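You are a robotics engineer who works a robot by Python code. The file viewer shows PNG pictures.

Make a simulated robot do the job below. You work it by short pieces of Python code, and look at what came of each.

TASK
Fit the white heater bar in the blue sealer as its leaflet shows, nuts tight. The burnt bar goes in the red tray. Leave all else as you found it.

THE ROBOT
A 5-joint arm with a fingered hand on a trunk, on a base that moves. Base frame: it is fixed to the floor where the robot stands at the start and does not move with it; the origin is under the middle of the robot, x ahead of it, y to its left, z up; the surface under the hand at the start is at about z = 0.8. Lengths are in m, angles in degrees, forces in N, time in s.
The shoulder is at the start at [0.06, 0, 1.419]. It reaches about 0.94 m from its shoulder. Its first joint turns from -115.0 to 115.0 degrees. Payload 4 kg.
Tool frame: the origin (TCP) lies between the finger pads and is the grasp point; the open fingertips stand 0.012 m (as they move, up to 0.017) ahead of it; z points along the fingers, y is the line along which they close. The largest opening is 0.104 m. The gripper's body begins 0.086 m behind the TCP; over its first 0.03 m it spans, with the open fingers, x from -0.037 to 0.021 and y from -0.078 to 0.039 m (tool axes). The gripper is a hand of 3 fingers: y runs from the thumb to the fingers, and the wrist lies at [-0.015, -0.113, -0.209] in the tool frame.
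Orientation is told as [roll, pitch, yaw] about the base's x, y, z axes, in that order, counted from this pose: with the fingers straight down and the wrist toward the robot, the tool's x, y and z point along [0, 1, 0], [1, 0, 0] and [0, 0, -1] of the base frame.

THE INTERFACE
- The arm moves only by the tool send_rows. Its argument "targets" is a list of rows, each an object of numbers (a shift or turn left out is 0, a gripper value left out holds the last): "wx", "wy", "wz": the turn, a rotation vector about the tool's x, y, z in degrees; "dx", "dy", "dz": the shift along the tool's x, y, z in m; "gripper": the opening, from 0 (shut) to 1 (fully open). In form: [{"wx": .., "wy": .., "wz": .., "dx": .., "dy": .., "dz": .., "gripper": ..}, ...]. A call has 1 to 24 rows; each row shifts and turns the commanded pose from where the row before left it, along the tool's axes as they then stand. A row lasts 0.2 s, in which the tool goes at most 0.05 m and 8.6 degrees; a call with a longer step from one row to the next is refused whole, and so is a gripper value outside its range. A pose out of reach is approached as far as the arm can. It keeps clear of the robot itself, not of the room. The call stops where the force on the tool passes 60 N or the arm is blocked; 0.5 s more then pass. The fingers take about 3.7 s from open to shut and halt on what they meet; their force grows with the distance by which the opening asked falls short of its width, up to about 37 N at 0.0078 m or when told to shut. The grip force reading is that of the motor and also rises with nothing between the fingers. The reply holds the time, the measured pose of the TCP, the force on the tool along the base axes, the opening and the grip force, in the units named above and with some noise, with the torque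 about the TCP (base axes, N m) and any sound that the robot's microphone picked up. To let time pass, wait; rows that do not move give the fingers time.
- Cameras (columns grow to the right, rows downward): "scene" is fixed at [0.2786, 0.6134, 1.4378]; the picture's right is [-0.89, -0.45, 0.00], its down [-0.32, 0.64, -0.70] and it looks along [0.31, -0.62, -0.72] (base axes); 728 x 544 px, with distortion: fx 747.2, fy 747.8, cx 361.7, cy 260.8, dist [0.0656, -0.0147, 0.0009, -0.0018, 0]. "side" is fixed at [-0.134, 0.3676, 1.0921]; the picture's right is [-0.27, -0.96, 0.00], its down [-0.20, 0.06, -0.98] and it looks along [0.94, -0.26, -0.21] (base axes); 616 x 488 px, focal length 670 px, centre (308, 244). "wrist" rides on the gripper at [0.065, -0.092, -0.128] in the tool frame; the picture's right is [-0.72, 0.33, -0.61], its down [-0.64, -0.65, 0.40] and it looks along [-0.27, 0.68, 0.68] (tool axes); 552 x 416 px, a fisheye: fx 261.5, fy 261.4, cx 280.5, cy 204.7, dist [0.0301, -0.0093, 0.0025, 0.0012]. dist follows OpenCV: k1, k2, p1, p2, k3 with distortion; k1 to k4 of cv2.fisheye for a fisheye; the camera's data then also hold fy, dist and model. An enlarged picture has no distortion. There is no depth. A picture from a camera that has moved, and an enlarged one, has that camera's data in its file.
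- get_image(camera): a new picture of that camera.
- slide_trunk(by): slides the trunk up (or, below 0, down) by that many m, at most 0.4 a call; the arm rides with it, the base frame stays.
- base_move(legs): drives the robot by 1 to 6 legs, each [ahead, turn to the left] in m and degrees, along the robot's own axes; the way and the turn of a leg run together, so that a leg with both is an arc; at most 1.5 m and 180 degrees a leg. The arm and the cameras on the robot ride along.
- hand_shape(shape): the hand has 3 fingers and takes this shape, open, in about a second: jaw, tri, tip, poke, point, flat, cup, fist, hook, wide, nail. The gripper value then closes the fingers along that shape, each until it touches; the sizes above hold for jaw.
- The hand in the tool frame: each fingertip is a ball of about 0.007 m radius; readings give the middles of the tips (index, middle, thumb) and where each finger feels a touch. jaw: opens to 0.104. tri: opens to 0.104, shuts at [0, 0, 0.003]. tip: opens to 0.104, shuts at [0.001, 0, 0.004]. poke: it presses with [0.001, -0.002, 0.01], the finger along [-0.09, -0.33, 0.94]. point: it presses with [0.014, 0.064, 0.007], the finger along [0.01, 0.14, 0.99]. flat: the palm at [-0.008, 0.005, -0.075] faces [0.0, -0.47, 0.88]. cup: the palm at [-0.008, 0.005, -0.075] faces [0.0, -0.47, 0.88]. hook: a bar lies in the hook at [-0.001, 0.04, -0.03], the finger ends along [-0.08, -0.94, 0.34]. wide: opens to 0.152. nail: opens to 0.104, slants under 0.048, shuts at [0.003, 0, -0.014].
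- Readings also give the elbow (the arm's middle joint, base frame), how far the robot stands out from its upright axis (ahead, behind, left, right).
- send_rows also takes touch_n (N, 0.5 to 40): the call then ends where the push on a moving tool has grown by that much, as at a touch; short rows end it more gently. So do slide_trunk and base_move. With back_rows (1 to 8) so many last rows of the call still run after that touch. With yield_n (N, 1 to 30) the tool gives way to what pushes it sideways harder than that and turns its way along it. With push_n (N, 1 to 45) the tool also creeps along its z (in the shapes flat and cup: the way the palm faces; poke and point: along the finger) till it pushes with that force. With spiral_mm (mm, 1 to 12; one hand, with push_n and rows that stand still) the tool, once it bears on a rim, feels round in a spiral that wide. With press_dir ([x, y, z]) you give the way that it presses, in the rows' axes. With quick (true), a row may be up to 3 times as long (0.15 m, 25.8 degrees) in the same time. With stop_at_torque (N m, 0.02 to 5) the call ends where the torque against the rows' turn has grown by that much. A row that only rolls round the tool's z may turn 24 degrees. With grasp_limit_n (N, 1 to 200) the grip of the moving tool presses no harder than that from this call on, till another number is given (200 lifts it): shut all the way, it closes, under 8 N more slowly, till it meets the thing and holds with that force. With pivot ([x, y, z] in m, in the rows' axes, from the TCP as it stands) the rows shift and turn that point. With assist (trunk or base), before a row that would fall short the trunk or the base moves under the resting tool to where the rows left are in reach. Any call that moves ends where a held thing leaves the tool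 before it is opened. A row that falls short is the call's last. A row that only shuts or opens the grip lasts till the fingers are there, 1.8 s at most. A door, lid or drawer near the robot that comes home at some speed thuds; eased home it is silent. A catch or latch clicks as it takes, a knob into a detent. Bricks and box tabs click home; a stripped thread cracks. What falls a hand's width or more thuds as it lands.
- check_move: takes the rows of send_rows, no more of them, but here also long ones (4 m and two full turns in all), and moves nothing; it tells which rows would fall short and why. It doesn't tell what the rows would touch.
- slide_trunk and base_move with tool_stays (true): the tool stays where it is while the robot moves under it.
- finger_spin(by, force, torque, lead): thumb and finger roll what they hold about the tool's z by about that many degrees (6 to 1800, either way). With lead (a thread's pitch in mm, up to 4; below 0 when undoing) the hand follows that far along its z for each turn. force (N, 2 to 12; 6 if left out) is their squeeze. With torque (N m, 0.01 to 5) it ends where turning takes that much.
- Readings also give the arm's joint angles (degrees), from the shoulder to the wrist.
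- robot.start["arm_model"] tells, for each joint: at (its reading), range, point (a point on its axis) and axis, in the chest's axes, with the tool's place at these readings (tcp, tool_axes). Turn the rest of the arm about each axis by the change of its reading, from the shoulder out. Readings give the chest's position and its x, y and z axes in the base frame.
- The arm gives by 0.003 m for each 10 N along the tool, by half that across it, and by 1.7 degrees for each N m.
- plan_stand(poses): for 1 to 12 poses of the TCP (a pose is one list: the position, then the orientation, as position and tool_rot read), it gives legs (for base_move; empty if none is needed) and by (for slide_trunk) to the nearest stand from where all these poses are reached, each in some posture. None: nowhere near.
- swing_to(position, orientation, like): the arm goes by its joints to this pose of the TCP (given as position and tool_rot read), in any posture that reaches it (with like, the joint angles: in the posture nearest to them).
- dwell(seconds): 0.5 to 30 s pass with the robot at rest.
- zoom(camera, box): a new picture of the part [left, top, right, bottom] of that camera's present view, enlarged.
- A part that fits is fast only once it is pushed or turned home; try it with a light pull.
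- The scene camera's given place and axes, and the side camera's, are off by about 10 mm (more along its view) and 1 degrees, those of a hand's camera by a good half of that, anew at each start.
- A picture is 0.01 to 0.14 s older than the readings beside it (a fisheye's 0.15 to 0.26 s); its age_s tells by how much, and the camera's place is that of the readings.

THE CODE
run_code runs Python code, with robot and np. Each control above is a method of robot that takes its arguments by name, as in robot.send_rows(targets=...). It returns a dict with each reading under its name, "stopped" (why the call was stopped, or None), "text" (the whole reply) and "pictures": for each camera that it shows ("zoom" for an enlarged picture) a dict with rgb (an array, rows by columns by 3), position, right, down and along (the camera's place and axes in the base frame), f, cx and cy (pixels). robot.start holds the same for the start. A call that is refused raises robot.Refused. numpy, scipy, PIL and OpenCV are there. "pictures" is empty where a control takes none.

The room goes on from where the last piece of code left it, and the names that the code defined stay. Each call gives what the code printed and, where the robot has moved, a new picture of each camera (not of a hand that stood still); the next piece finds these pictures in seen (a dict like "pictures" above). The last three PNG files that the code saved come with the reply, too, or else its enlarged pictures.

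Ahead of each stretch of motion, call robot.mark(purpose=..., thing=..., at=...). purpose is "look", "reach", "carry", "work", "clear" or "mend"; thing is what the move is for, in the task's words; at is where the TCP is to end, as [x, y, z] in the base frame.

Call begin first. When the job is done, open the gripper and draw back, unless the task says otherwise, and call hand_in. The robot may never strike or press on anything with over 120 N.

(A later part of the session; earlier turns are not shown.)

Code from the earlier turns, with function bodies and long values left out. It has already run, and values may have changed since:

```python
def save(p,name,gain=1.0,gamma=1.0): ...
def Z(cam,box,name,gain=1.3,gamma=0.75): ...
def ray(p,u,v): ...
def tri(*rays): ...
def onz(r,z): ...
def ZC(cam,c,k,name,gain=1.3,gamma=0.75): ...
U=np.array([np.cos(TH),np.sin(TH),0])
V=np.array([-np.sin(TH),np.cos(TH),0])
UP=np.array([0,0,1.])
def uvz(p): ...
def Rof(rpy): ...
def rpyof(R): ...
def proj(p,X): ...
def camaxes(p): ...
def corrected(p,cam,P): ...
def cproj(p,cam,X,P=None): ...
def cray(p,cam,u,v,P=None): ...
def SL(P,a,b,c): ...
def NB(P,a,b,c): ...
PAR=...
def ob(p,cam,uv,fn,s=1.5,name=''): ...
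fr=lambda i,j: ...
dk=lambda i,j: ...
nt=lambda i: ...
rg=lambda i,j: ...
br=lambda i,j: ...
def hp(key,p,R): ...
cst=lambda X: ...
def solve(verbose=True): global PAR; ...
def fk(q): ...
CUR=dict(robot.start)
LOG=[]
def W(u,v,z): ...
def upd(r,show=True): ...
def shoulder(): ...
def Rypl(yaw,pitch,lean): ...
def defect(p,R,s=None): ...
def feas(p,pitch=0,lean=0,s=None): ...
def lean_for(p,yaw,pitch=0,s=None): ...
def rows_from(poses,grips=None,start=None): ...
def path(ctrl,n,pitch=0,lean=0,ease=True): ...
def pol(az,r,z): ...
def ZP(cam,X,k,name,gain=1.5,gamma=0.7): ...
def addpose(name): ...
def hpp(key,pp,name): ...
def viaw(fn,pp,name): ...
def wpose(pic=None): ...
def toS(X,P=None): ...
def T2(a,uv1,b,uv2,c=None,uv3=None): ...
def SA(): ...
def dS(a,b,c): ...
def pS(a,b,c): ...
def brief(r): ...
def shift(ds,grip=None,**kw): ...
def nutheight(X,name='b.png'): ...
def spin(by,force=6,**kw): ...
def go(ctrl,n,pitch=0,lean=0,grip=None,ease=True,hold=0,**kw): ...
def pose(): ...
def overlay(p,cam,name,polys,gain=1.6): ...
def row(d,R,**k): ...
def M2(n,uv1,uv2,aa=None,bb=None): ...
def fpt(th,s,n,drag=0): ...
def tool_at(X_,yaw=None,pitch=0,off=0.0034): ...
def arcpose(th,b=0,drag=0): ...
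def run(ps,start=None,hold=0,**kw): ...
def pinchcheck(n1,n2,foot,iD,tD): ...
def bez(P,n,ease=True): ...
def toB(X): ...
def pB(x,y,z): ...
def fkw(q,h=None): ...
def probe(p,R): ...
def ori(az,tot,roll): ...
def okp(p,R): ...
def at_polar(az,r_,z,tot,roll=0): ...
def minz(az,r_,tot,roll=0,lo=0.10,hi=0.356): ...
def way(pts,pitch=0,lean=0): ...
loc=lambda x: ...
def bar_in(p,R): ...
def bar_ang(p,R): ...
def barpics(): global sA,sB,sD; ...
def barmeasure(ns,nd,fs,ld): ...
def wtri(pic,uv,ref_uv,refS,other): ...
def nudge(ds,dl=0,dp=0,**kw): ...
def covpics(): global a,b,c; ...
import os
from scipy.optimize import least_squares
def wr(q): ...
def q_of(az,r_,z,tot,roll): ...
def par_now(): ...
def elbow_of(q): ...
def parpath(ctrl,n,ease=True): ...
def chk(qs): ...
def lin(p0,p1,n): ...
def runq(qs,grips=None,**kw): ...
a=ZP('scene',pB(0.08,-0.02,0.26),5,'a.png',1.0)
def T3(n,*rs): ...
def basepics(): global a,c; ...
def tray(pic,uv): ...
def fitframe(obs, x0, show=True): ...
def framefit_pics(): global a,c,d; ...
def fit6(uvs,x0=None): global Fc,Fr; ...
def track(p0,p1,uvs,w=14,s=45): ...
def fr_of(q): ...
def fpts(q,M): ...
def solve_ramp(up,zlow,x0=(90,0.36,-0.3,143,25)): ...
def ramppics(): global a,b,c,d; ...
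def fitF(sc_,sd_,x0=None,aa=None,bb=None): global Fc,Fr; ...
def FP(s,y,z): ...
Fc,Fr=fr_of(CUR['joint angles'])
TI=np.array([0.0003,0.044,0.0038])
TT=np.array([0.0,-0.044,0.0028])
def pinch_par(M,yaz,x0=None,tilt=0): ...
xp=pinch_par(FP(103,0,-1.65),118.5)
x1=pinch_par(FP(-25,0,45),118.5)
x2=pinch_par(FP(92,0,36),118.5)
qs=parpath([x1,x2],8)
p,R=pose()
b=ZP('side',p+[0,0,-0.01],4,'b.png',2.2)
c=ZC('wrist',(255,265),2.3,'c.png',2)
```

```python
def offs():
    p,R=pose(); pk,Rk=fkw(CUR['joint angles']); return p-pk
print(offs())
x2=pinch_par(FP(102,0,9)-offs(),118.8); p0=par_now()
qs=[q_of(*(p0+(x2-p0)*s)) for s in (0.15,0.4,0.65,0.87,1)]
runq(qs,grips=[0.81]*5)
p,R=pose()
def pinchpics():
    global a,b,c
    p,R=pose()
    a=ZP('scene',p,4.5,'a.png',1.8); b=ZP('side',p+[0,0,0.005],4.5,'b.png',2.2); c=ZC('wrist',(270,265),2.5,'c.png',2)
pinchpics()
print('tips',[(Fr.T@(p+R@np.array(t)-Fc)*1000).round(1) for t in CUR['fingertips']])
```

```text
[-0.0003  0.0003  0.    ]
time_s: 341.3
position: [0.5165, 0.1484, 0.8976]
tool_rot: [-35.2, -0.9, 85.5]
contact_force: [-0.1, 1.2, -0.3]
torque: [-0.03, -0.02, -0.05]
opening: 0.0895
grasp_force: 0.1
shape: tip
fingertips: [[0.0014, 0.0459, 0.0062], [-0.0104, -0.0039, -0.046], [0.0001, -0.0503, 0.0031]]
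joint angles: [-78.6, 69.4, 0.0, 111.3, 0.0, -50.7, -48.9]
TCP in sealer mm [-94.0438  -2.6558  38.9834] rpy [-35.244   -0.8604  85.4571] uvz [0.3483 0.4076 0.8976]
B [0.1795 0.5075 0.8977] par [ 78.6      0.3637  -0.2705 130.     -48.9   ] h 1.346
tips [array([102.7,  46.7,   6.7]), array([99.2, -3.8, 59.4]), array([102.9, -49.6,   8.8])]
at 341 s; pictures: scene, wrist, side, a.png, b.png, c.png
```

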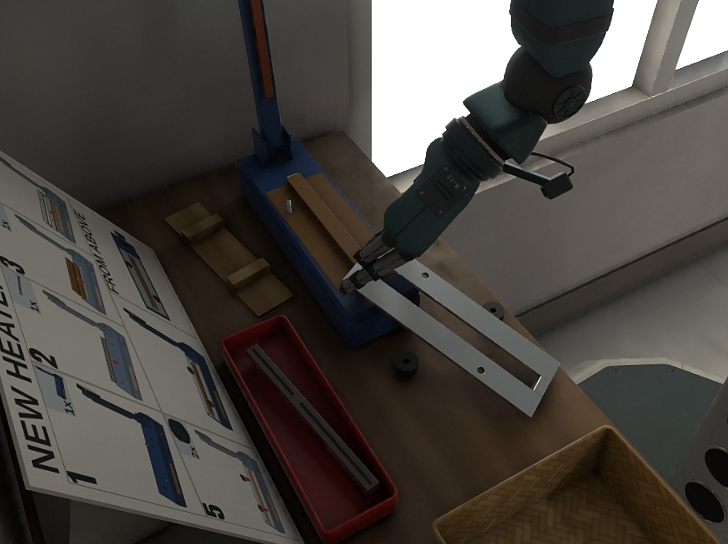

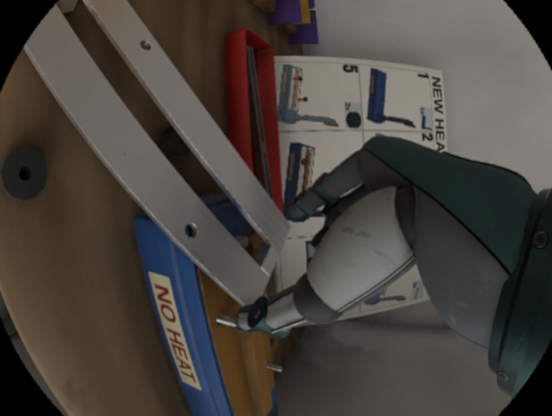

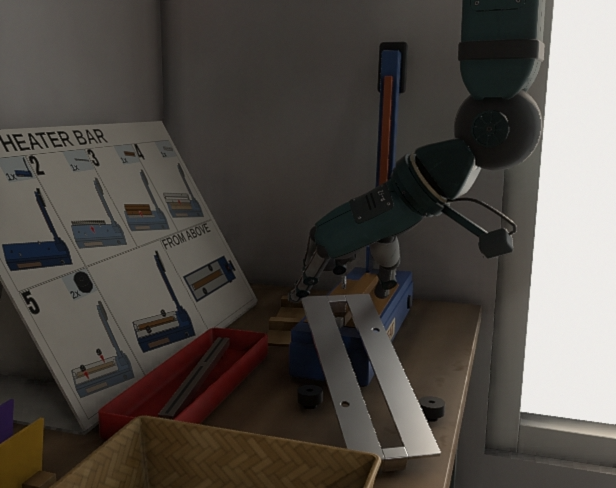

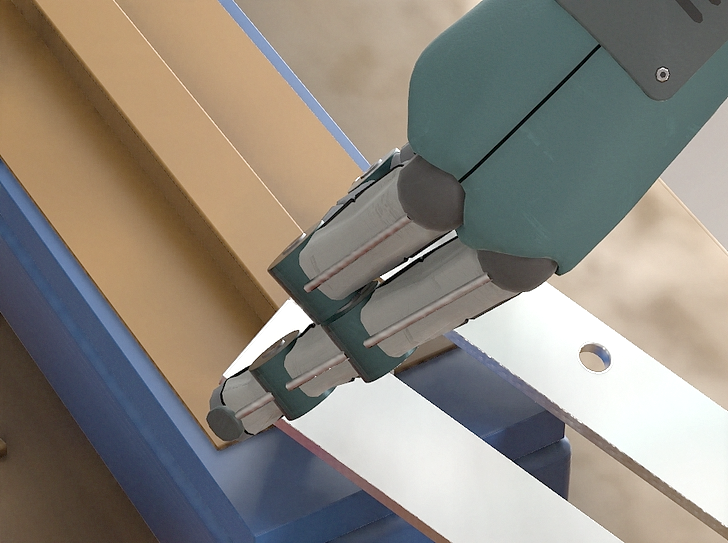

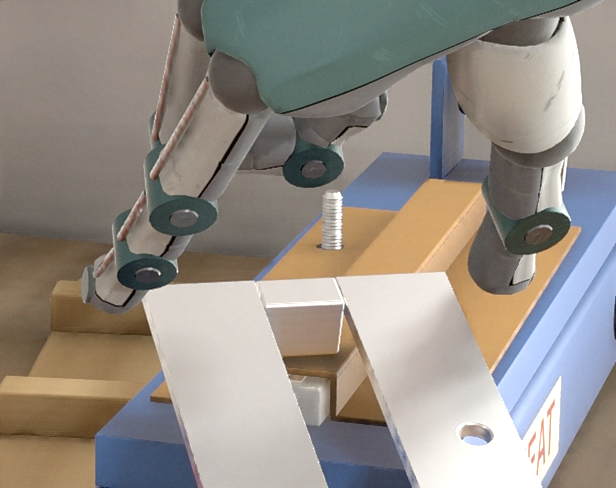

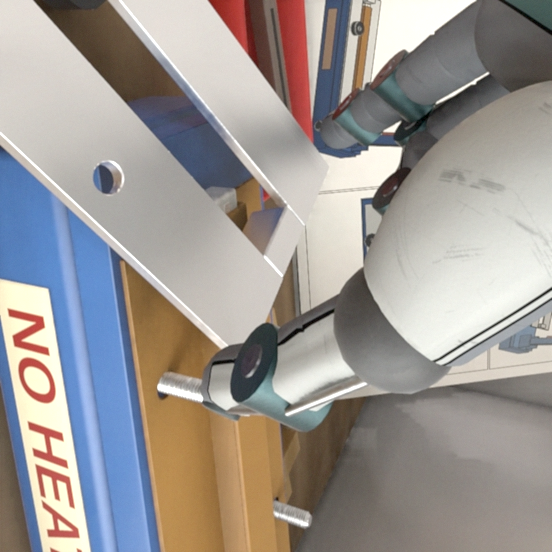

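```python
p,R=pose()
def ontool(pic,cam,uv,x):
    o,d_=cray(pic,cam,*uv); o=R.T@(o-p); d_=R.T@d_; return ((o+d_*(x-o[0])/d_[0])*1000).round(1)
for n,uv,x in (('ball',(113,289),0.001),('DIP',(147,274),0.0105),('PIP',(183,217),0.013),('MCP',(243,78),0.007),('thumb ball',(497,268),0),('thumb IP',(538,235),0.0105),('mid DIP',(314,169),-0.001)):
    print(n,ontool(b,'side',uv,x))
r=upd(robot.get_image(camera='wrist'),False) if False else None
print(robot.check_move(targets=[{}])['text'], p, R)
```

```text
ball [ 1.  47.   5.8]
DIP [ 10.5  42.4 -11.5]
PIP [ 13.   37.6 -34.8]
MCP [  7.   28.8 -74.4]
thumb ball [  0.  -47.8   4.3]
thumb IP [ 10.5 -49.8 -21.1]
mid DIP [ -1.    4.4 -33.7]
every row is in reach
fingertips at the last pose, as now bent (base frame): [[0.521, 0.193, 0.892], [0.496, 0.145, 0.941], [0.512, 0.098, 0.894]] [0.5154 0.1476 0.8976] [[-0.8134  0.0792  0.5762]
 [ 0.0733  0.9967 -0.0335]
 [-0.577   0.015  -0.8166]]
at 341 s; pictures: scene, wrist, side
```

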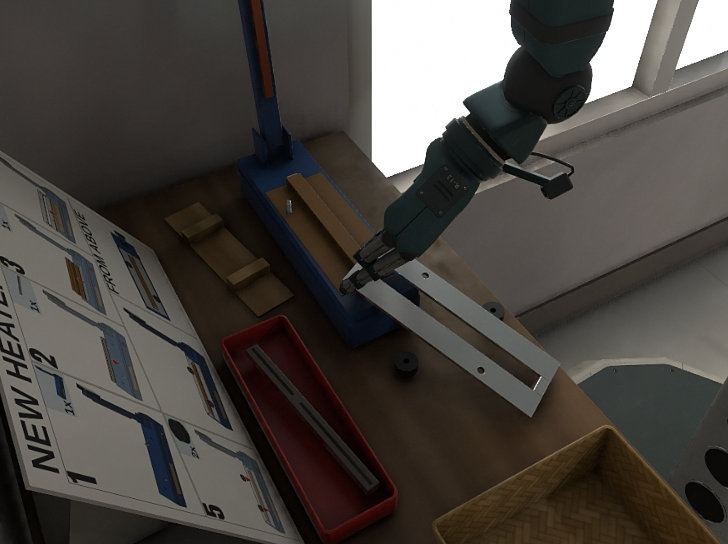

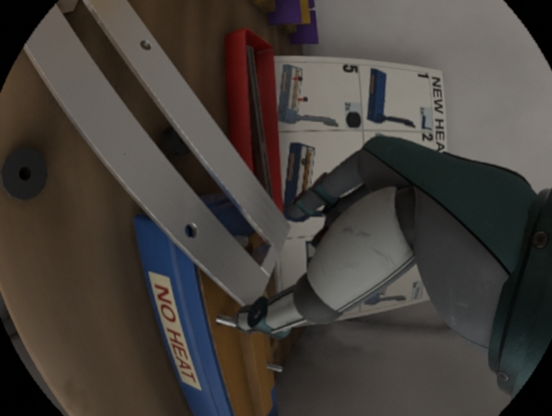

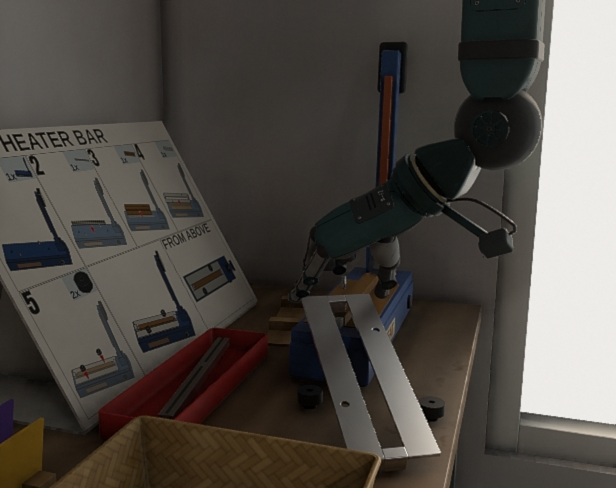

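```python
for l in LOG:
    if l.get('shape')=='nail' or (l.get('shape')=='tip' and l.get('opening',0)>0.045): print(l['time_s'],l['shape'],l['opening'],l['grasp_force'],l['fingertips'],l.get('touch'))
print(sorted(os.listdir('pics'))[-12:], len(os.listdir('pics')))
```

```text
0.9 tip 0.1029 0.1 [[0.0012, 0.058, 0.0032], [-0.0091, -0.0041, -0.0427], [-0.0007, -0.0583, 0.0019]] None
4.4 tip 0.1036 0.0 [[0.001, 0.0583, 0.002], [-0.0094, -0.0035, -0.0474], [0.0003, -0.06, 0.0025]] None
7.5 tip 0.046 0.0 [[0.0002, 0.0312, 0.005], [-0.0094, -0.0035, -0.0474], [-0.0003, -0.0315, 0.0024]] None
10.0 tip 0.046 0.1 [[0.0002, 0.0312, 0.005], [-0.0094, -0.0035, -0.0474], [-0.0003, -0.0315, 0.0024]] None
199.0 tip 0.1013 0.0 [[0.0009, 0.0575, 0.0027], [-0.0089, -0.0041, -0.0423], [-0.0004, -0.0588, 0.0017]] None
332.2 tip 0.0928 0.0 [[0.0, 0.0582, 0.0029], [-0.0089, -0.0024, -0.0465], [0.0003, -0.0596, 0.0018]] None
341.3 tip 0.0895 0.1 [[0.0014, 0.0459, 0.0062], [-0.0104, -0.0039, -0.046], [0.0001, -0.0503, 0.0031]] None
['996_zoom.json', '996_zoom.png', '997_side.json', '997_side.png', '998_zoom.json', '998_zoom.png', '999_scene.json', '999_scene.png', '999_side.json', '999_side.png', '999_wrist.json', '999_wrist.png'] 2500
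at 341 s; pictures: none, as the robot has not moved
```

```python
TI=np.array([0.0058,0.0425,0.0040]); TT=np.array([0.0,-0.0432,0.0031])
def tipsF():
    p,R=pose(); print('tips in frame',[(Fr.T@(p+R@np.array(t)-Fc)*1000).round(1) for t in CUR['fingertips']])
def goto_par(x2,ss,**kw):
    p0=par_now(); return runq([q_of(*(p0+(x2-p0)*s)) for s in ss],**kw)
goto_par(pinch_par(FP(104,0,19),118.8),(0.5,1))
brief(robot.hand_shape(shape='jaw'))
goto_par(pinch_par(FP(104,0,-1.4)-offs(),118.8),(0.2,0.45,0.7,0.9,1),grips=[0.84]*5)
pinchpics(); tipsF()
```

```text
time_s: 342.2
position: [0.5157, 0.1466, 0.9097]
tool_rot: [-32.7, -2.8, 82.3]
contact_force: [-1.3, -0.8, -0.6]
torque: [-0.02, -0.01, -0.01]
opening: 0.0879
grasp_force: 0.0
shape: tip
fingertips: [[0.0004, 0.046, 0.0053], [-0.0095, -0.0044, -0.0479], [0.0004, -0.0475, 0.003]]
joint angles: [-78.3, 67.2, 0.0, 112.9, 0.0, -50.1, -44.6]
TCP in sealer mm [-93.1806  -2.9312  50.9577] rpy [-32.6611  -2.7542  82.2839] uvz [0.3491 0.4073 0.9096]
B [0.1804 0.5071 0.9097] par [ 78.3      0.3639  -0.2575 130.     -44.6   ] h 1.3459
time_s: 343.1
position: [0.516, 0.1466, 0.9095]
tool_rot: [-32.7, -2.8, 82.3]
contact_force: [-0.1, 0.7, 0.4]
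torque: [-0.01, 0.0, 0.02]
opening: 0.0926
grasp_force: 0.0
shape: jaw
fingertips: [[0.0057, 0.0586, 0.0018], [-0.0113, 0.0512, 0.0036], [-0.0004, -0.0585, 0.0019]]
joint angles: [-78.2, 67.3, 0.0, 112.9, 0.0, -50.1, -44.7]
TCP in sealer mm [-92.7306  -3.1157  50.5413] rpy [-32.6813  -2.7093  82.2845] uvz [0.3496 0.4071 0.9091]
time_s: 345.2
position: [0.5203, 0.1457, 0.889]
tool_rot: [-33.3, -2.6, 82.3]
contact_force: [-0.2, 0.1, 1.1]
torque: [0.0, -0.03, 0.01]
opening: 0.0895
grasp_force: 0.1
shape: jaw
fingertips: [[0.0062, 0.0495, 0.0037], [-0.0109, 0.0498, 0.0046], [0.0001, -0.0539, 0.0027]]
joint angles: [-77.8, 70.8, 0.0, 109.8, 0.0, -50.9, -45.5]
TCP in sealer mm [-88.7374  -0.9711  30.6992] rpy [-33.3275  -2.5692  82.3808] uvz [0.3536 0.4093 0.8893]
B [0.185  0.5087 0.8894] par [ 77.8      0.3662  -0.2786 129.7    -45.5   ] h 1.3459
tips in frame [array([102.7,  49.4,  -1.1]), array([119.5,  48.6,   2.3]), array([101.9, -54.2,  -1.1])]
at 345 s; pictures: scene, wrist, side, a.png, b.png, c.png
```

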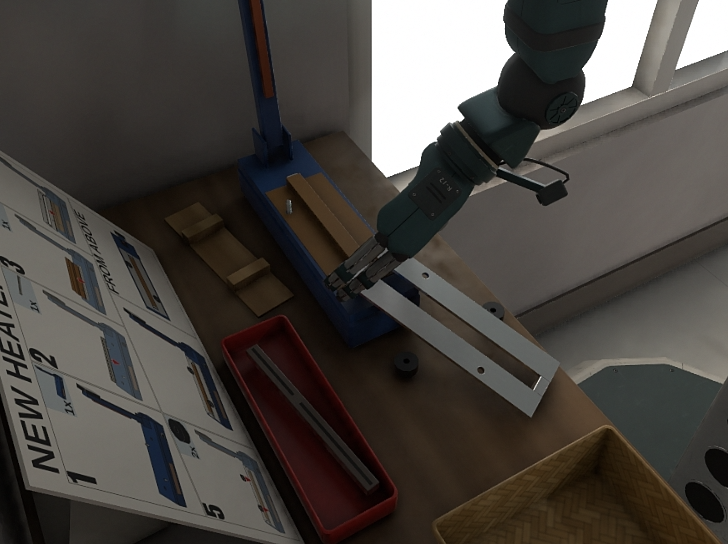

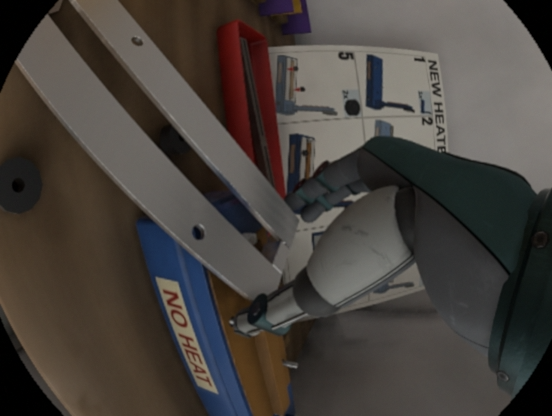

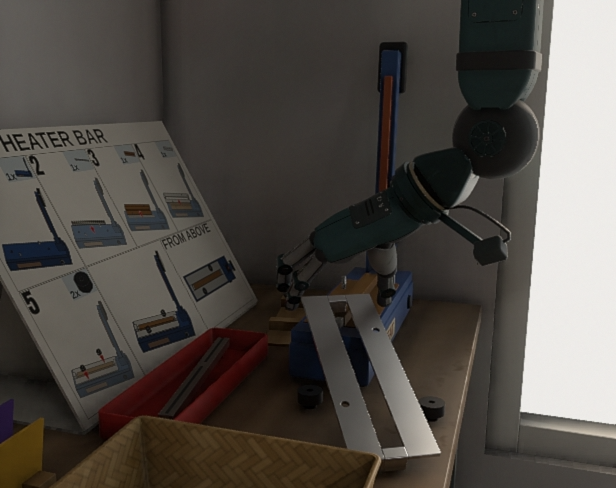

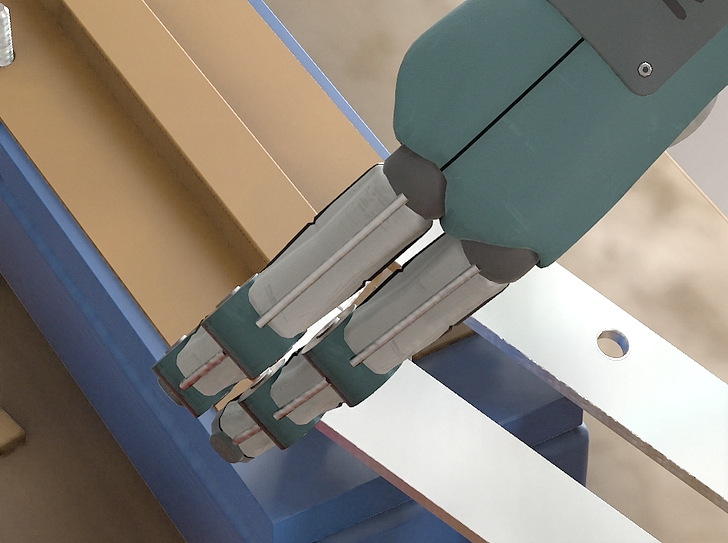

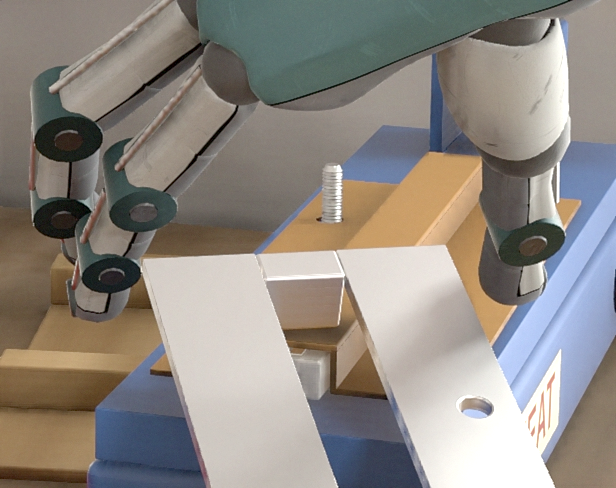

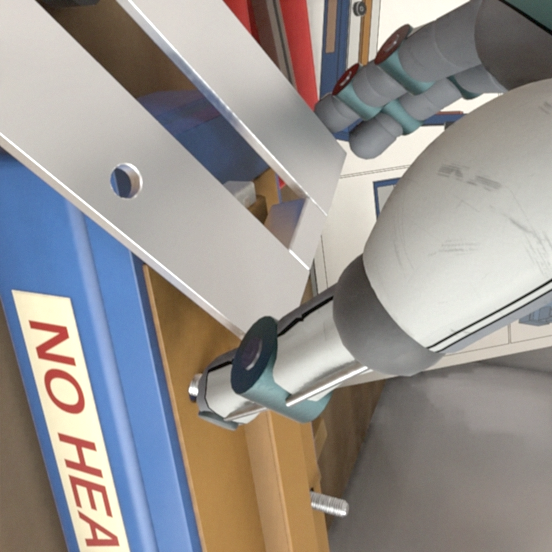

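```python
p,R=pose()
for n,uv,x in (('ball',(101,292),0.006),('DIP',(111,277),0.0155),('PIP',(143,213),0.017),('thumb ball',(510,274),0),('thumb IP',(533,246),0.0105),('mid DIP',(60,220),-0.0015),('mid PIP',(68,140),0)):
    print(n,ontool(b,'side',uv,x))
def ov():
    p,R=pose()
    polys=[[FP(-113.5,37.75,0),FP(113.5,37.75,0),FP(113.5,-37.75,0),FP(-113.5,-37.75,0)][1:3]]+[[FP(20,y,0),FP(113.5,y,0)] for y in (37.75,-37.75)]+[[FP(50,-28,0)]]
    for pic,cam,nm in ((b,'side','b.png'),(c,'wrist','c.png')):
        pos,A=corrected(pic,cam,PAR); circ=[]
        for t in CUR['fingertips']:
            X_=p+R@np.array(t); circ.append([X_+0.007*(np.cos(w)*A[0]+np.sin(w)*A[1]) for w in np.linspace(0,2*np.pi,30)])
        overlay(pic,cam,nm,polys+circ,2.0)
ov()
```

```text
ball [ 6.  50.2  4.1]
DIP [ 15.5  50.4 -12.8]
PIP [ 17.   45.9 -37.2]
thumb ball [  0.  -51.    3.3]
thumb IP [ 10.5 -50.  -19.5]
mid DIP [ -1.5  61.2 -13.2]
mid PIP [  0.   62.4 -42.7]
at 345 s; pictures: b.png, c.png
```

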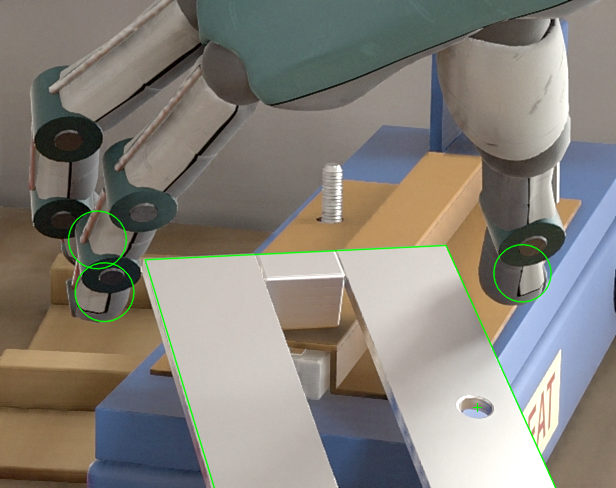

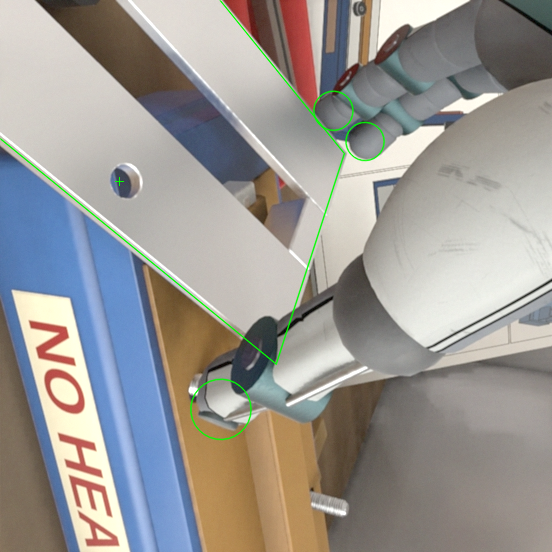

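```python
shift([Fr@np.array([1.3,0,-0.6])/1000])
r=brief(robot.send_rows(targets=[{'gripper':0.675},{}],grasp_limit_n=7.9)); tipsF()
r=brief(robot.send_rows(targets=[{},{}],grasp_limit_n=12)); tipsF()
pinchpics()
```

```text
time_s: 345.7
position: [0.5215, 0.1455, 0.8883]
tool_rot: [-33.3, -2.5, 82.4]
contact_force: [0.2, -0.7, 0.3]
torque: [0.02, -0.01, 0.02]
opening: 0.0895
grasp_force: 0.0
shape: jaw
fingertips: [[0.0061, 0.0505, 0.0043], [-0.0108, 0.0515, 0.0039], [-0.0002, -0.0513, 0.0025]]
joint angles: [-77.7, 70.9, 0.0, 109.7, 0.0, -50.8, -45.6]
TCP in sealer mm [-87.7181  -1.033   29.9749] rpy [-33.3168  -2.5423  82.376 ] uvz [0.3546 0.4092 0.8886]
time_s: 347.4
position: [0.5215, 0.1455, 0.8881]
tool_rot: [-33.4, -2.6, 82.3]
contact_force: [0.1, -0.6, -1.3]
mean force: [0.07, -0.05, 0.05]
torque: [-0.04, 0.03, 0.02]
opening: 0.0716
grasp_force: 8.2
shape: jaw
fingertips: [[0.0068, 0.0433, 0.0036], [-0.0113, 0.0383, 0.0031], [-0.0002, -0.0438, 0.0049]]
touch: [[0.0065, 0.038, 0.0043], [-0.0037, 0.0383, 0.0035], [-0.0003, -0.0372, 0.0039]]
joint angles: [-77.7, 70.9, 0.0, 109.7, 0.0, -50.8, -45.6]
TCP in sealer mm [-87.764   -1.0112  29.8411] rpy [-33.3482  -2.5741  82.3436] uvz [0.3545 0.4092 0.8884]
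tips in frame [array([102.3,  42.8,  -2.4]), array([119.3,  36.6,   2.5]), array([103.9, -44.6,  -4. ])]
time_s: 348.2
position: [0.5215, 0.1456, 0.888]
tool_rot: [-33.3, -2.5, 82.4]
contact_force: [0.8, -0.6, 1.1]
mean force: [-0.16, -0.17, -0.07]
torque: [0.01, 0.01, -0.01]
opening: 0.0702
grasp_force: 1.0
shape: jaw
fingertips: [[0.0068, 0.0433, 0.0036], [-0.0108, 0.0388, 0.0042], [-0.0007, -0.0453, 0.0033]]
touch: [[0.0044, 0.0379, 0.0041], [-0.0037, 0.0377, 0.0039], [-0.0001, -0.0381, 0.0028]]
joint angles: [-77.7, 70.9, 0.0, 109.7, 0.0, -50.8, -45.6]
TCP in sealer mm [-87.7602  -1.0039  29.8115] rpy [-33.3148  -2.5386  82.3765] uvz [0.3545 0.4092 0.8884]
tips in frame [array([102.2,  42.8,  -2.5]), array([119.1,  37.1,   1.2]), array([103.9, -46.1,  -2.4])]
at 348 s; pictures: scene, wrist, side, a.png, b.png, c.png
```

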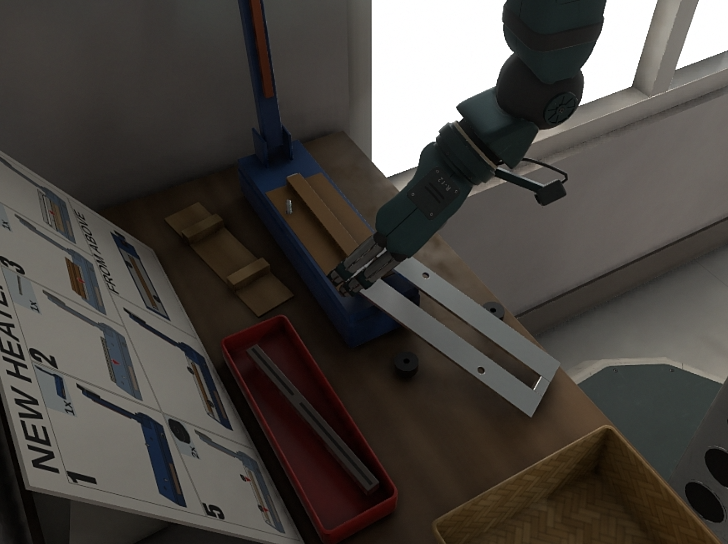

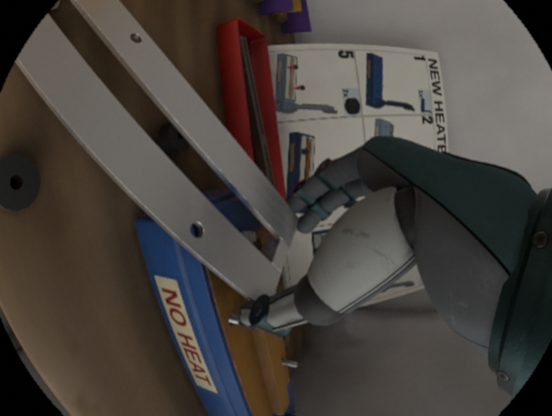

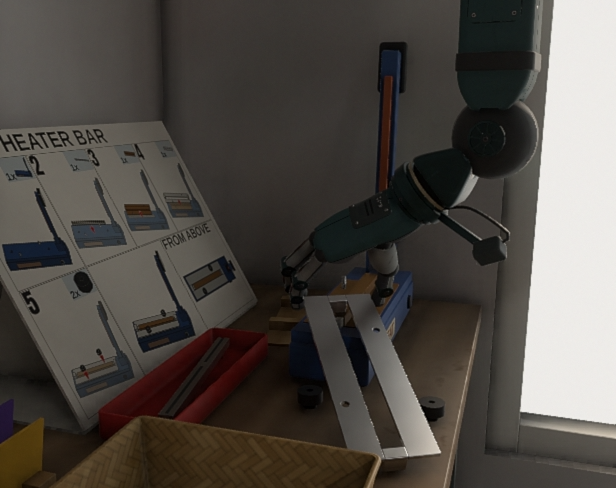

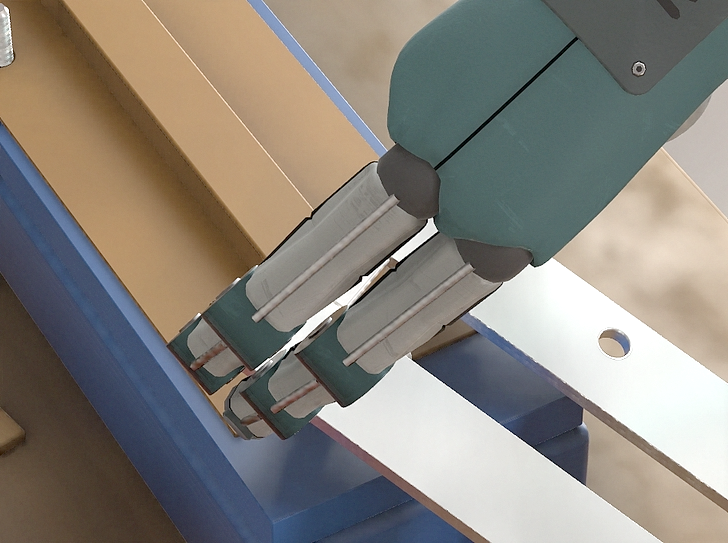

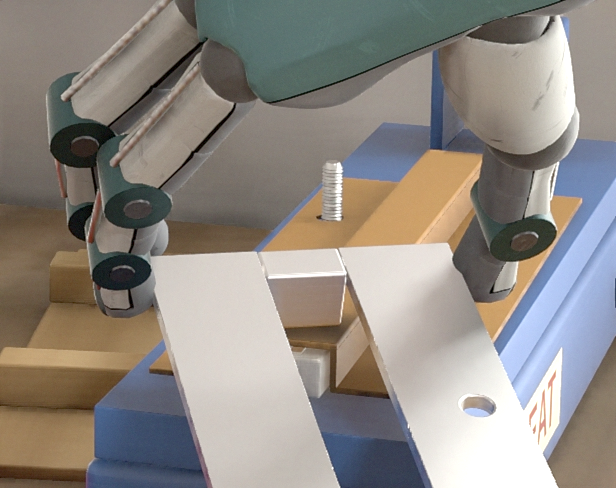

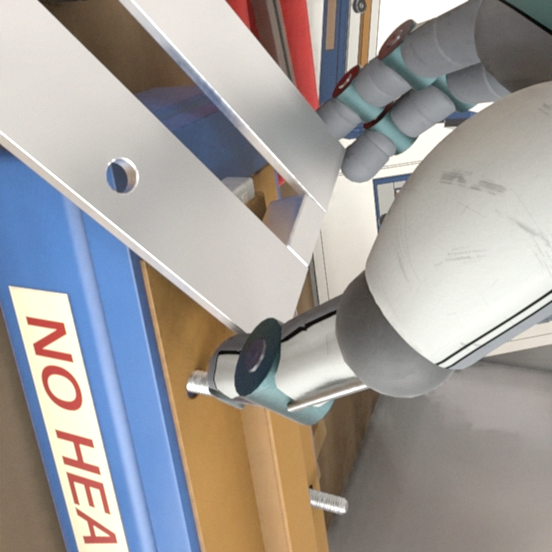

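```python
r=brief(robot.send_rows(targets=[{'gripper':0.64},{},{},{}],grasp_limit_n=12)); tipsF()
r=brief(robot.dwell(seconds=1.0)); tipsF()
pinchpics()
```

```text
time_s: 349.7
position: [0.5215, 0.1457, 0.888]
tool_rot: [-33.3, -2.5, 82.4]
contact_force: [0.3, 0.5, -0.4]
mean force: [0.12, -0.16, 0.01]
torque: [-0.01, 0.0, -0.02]
opening: 0.0674
grasp_force: 3.3
shape: jaw
fingertips: [[0.0068, 0.0433, 0.0036], [-0.0114, 0.0375, 0.0027], [-0.0006, -0.044, 0.003]]
touch: [[0.0057, 0.038, 0.0046], -, [0.0005, -0.0381, 0.0026]]
joint angles: [-77.7, 70.9, 0.0, 109.7, 0.0, -50.8, -45.6]
TCP in sealer mm [-87.8039  -0.9384  29.8269] rpy [-33.3169  -2.5435  82.3792] uvz [0.3545 0.4093 0.8884]
tips in frame [array([102.2,  42.9,  -2.5]), array([119.2,  35.9,   2.8]), array([103.8, -44.8,  -2.1])]
time_s: 350.7
position: [0.5214, 0.1456, 0.8882]
tool_rot: [-33.3, -2.5, 82.4]
contact_force: [0.4, -0.3, -1.0]
mean force: [0.25, 0.02, -0.11]
torque: [0.01, -0.02, 0.03]
opening: 0.0681
grasp_force: 9.7
shape: jaw
fingertips: [[0.0068, 0.0433, 0.0036], [-0.0119, 0.0329, 0.0031], [-0.0005, -0.0425, 0.0035]]
touch: [[0.0065, 0.0382, 0.0045], -, [0.0006, -0.037, 0.003]]
joint angles: [-77.7, 70.9, 0.0, 109.7, 0.0, -50.8, -45.6]
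TCP in sealer mm [-87.8479  -1.0234  29.9205] rpy [-33.3174  -2.5468  82.3789] uvz [0.3545 0.4092 0.8885]
tips in frame [array([102.2,  42.8,  -2.3]), array([119.5,  31.2,   2.6]), array([103.9, -43.3,  -2.4])]
at 351 s; pictures: scene, wrist, side, a.png, b.png, c.png
```

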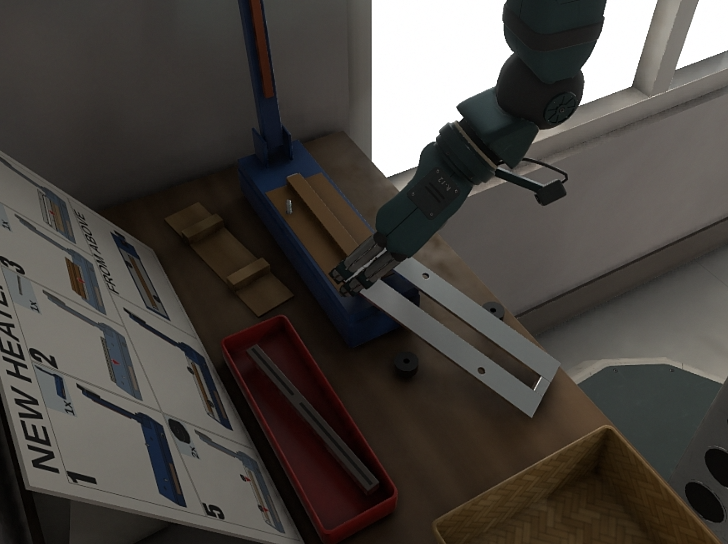

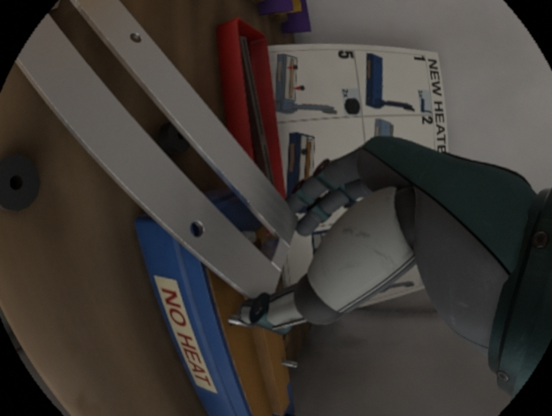

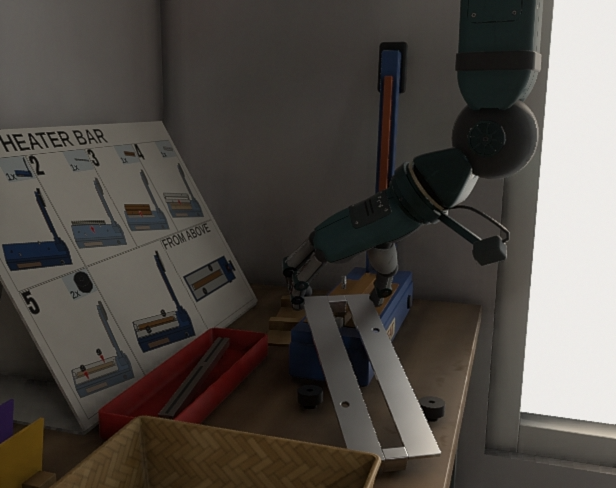

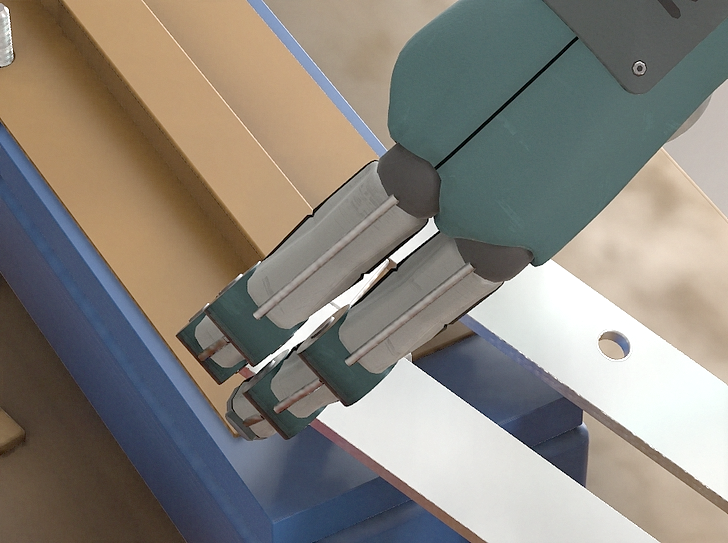

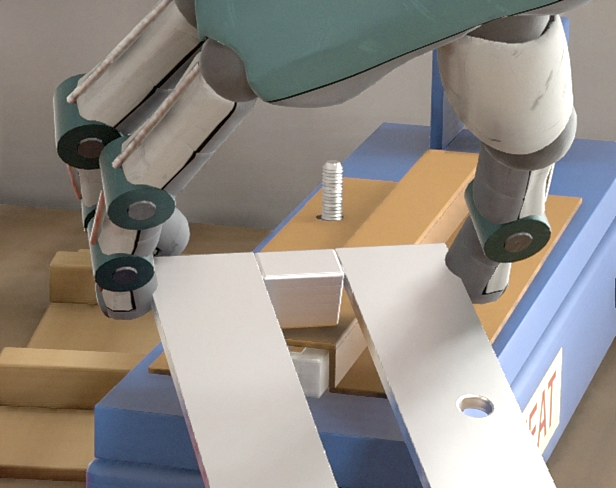

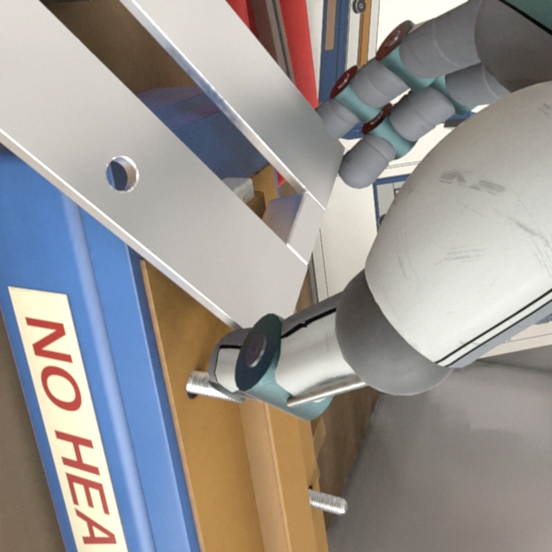

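```python
r=brief(robot.dwell(seconds=1.0)); tipsF()
TI=np.array([0.0066,0.0430,0.0038]); TT=np.array([-0.0003,-0.0428,0.0033])
def Mnow():
    p,R=fkw(CUR['joint angles']); ax=R@(TI-TT); return p+R@(TI+TT)/2,np.degrees(np.arctan2(ax@V,ax@U)),ax[2]/0.088
M0,yaz0,tl0=Mnow(); print(uvz(M0),yaz0,tl0)
foot=FP(-113.5,0,-15.4); hd=M0-foot; Lf=np.linalg.norm(hd); el0=np.degrees(np.arcsin(hd[2]/Lf)); hd[2]=0; hd/=np.linalg.norm(hd); print(Lf,el0)
def raisept(el):
    return foot+hd*(Lf*np.cos(np.radians(el))+0.018*(el-el0)/60)+UP*Lf*np.sin(np.radians(el))
def parseq(lst):
    x=par_now(); out=[]
    for M,yaz,*t in lst:
        x=pinch_par(M,yaz,x,t[0] if t else 0); out.append(q_of(*x))
    return out
if r['grasp_force']>8 and r['fingertips'][1][1]>0.024:
    robot.mark(purpose="mend", thing="metal frame", at=[float(x) for x in raisept(82)])
    els=el0+np.array([1,2.5,4.5,7,9.5,12,14,15])
    runq(parseq([(raisept(e),yaz0,tl0) for e in els]))
p,R=pose()
a=ZP('scene',p,3,'a.png',1.8); b=ZP('side',p+[0,0,0.005],4.5,'b.png',2.2); c=ZC('wrist',(270,265),2.5,'c.png',2)
```

```text
time_s: 351.7
position: [0.5215, 0.1455, 0.888]
tool_rot: [-33.3, -2.5, 82.3]
contact_force: [0.2, 1.0, -0.3]
mean force: [0.19, -0.17, -0.02]
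torque: [-0.02, -0.03, 0.02]
opening: 0.0676
grasp_force: 5.5
shape: jaw
fingertips: [[0.0068, 0.0433, 0.0036], [-0.0113, 0.0355, 0.0033], [-0.0005, -0.0425, 0.0035]]
touch: [[0.0057, 0.0377, 0.0042], -, [-0.0002, -0.037, 0.0028]]
joint angles: [-77.7, 70.9, 0.0, 109.7, 0.0, -50.8, -45.6]
TCP in sealer mm [-87.7947  -1.0523  29.773 ] rpy [-33.3132  -2.5413  82.3423] uvz [0.3545 0.4092 0.8884]
tips in frame [array([102.2,  42.7,  -2.5]), array([119.1,  33.8,   2.1]), array([103.8, -43.3,  -2.6])]
[0.354  0.4096 0.884 ] 119.51601114349438 -0.004921305039592371
0.2173882519496038 22.2827875458782
at 352 s; pictures: scene, wrist, side, a.png, b.png, c.png
```

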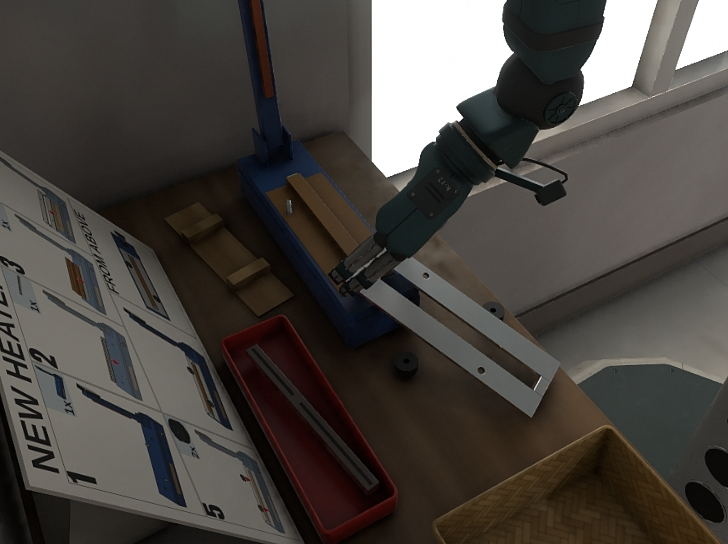

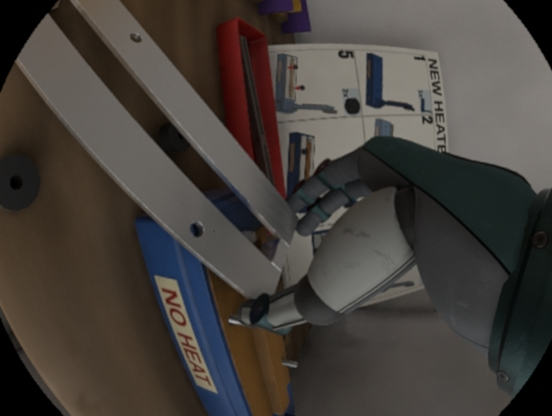

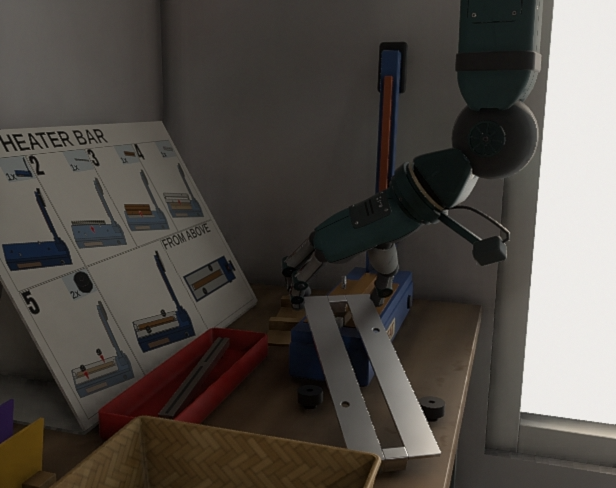

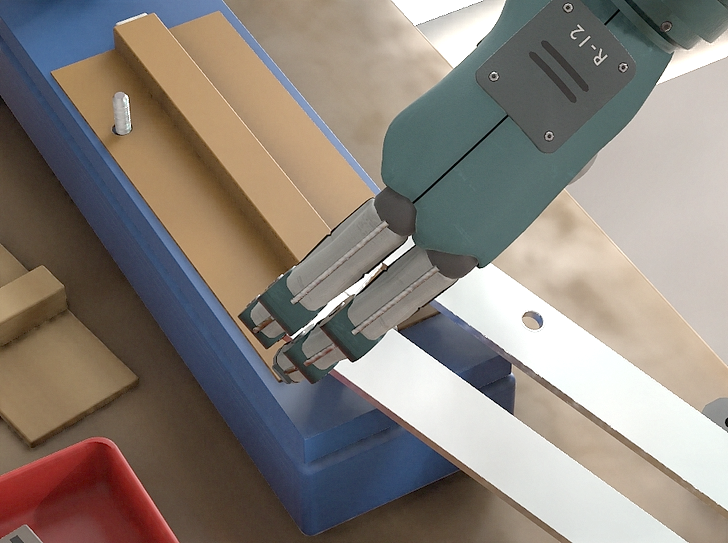

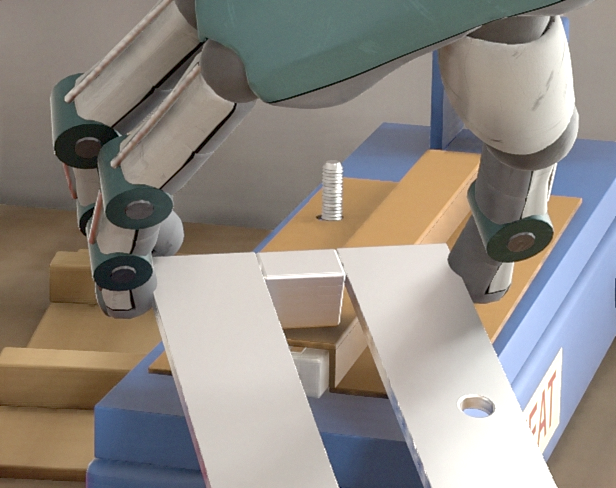

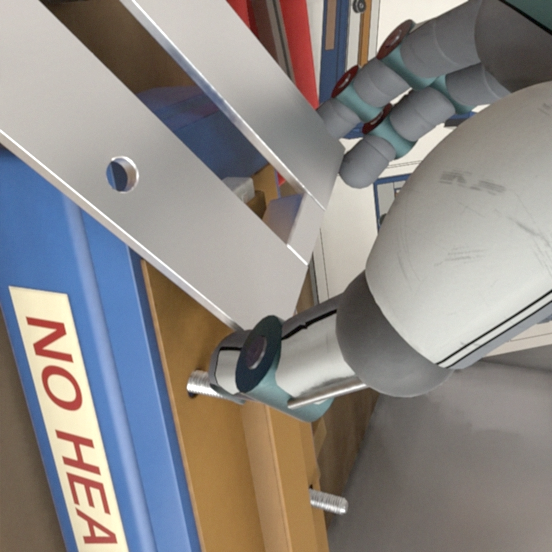

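```python
r=brief(robot.send_rows(targets=[{'gripper':0.52},{},{},{}],grasp_limit_n=12)); f1=r['grasp_force']
r=brief(robot.dwell(seconds=1.0)); tipsF()
if f1>9 and r['grasp_force']>10 and r['fingertips'][1][1]>0.023:
    robot.mark(purpose="mend", thing="metal frame", at=[float(x) for x in raisept(82)])
    els=el0+np.array([1,2.5,4.5,7,9.5,12,14,15])
    runq(parseq([(raisept(e),yaz0,tl0) for e in els]))
p,R=pose()
a=ZP('scene',p,3,'a.png',1.8); b=ZP('side',p+[0,0,0.005],4.5,'b.png',2.2); c=ZC('wrist',(270,265),2.5,'c.png',2)
```

```text
time_s: 352.7
position: [0.5214, 0.1456, 0.888]
tool_rot: [-33.2, -2.5, 82.4]
contact_force: [-0.4, 0.0, 0.9]
mean force: [0.29, -0.02, 0.06]
torque: [-0.01, 0.0, 0.05]
opening: 0.0636
grasp_force: 12.2
shape: jaw
fingertips: [[0.0068, 0.0433, 0.0036], [-0.0112, 0.032, 0.0031], [-0.0001, -0.0419, 0.0023]]
touch: [[0.0067, 0.0391, 0.004], -, [0.0004, -0.0363, 0.0028]]
joint angles: [-77.7, 70.9, 0.0, 109.7, 0.0, -50.8, -45.6]
TCP in sealer mm [-87.8303  -1.0291  29.8171] rpy [-33.283   -2.5393  82.3825] uvz [0.3545 0.4092 0.8884]
time_s: 353.7
position: [0.5214, 0.1457, 0.888]
tool_rot: [-33.2, -2.5, 82.4]
contact_force: [0.6, -0.1, -0.2]
mean force: [-0.01, -0.05, -0.39]
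torque: [0.01, 0.01, 0.02]
opening: 0.0636
grasp_force: 12.2
shape: jaw
fingertips: [[0.0068, 0.0433, 0.0036], [-0.0112, 0.032, 0.0031], [-0.0001, -0.0419, 0.0023]]
touch: [[0.0058, 0.0391, 0.0036], -, [0.0003, -0.0371, 0.0033]]
joint angles: [-77.7, 70.9, 0.0, 109.7, 0.0, -50.8, -45.6]
TCP in sealer mm [-87.8441  -1.0082  29.8171] rpy [-33.283   -2.5393  82.3825] uvz [0.3545 0.4092 0.8884]
tips in frame [array([102.2,  42.8,  -2.4]), array([118.7,  30.3,   2.3]), array([103.2, -42.7,  -1.4])]
time_s: 355.7
position: [0.4976, 0.1468, 0.9373]
tool_rot: [-30.5, -2.2, 82.2]
contact_force: [-0.1, 0.7, -0.2]
torque: [0.0, 0.03, 0.03]
opening: 0.0632
grasp_force: 12.2
shape: jaw
fingertips: [[0.0068, 0.0433, 0.0036], [-0.0112, 0.032, 0.0031], [-0.0001, -0.0419, 0.0023]]
touch: [[0.0056, 0.0387, 0.0043], -, [0.0006, -0.0372, 0.0028]]
joint angles: [-79.6, 61.5, 0.0, 117.8, 0.0, -47.6, -42.8]
TCP in sealer mm [-109.0546  -12.6587   78.2356] rpy [-30.5149  -2.1623  82.3085] uvz [0.3333 0.3975 0.9368]
B [0.164  0.4983 0.9369] par [ 79.6      0.3576  -0.2249 131.7    -42.8   ] h 1.3459
at 356 s; pictures: scene, wrist, side, a.png, b.png, c.png
```

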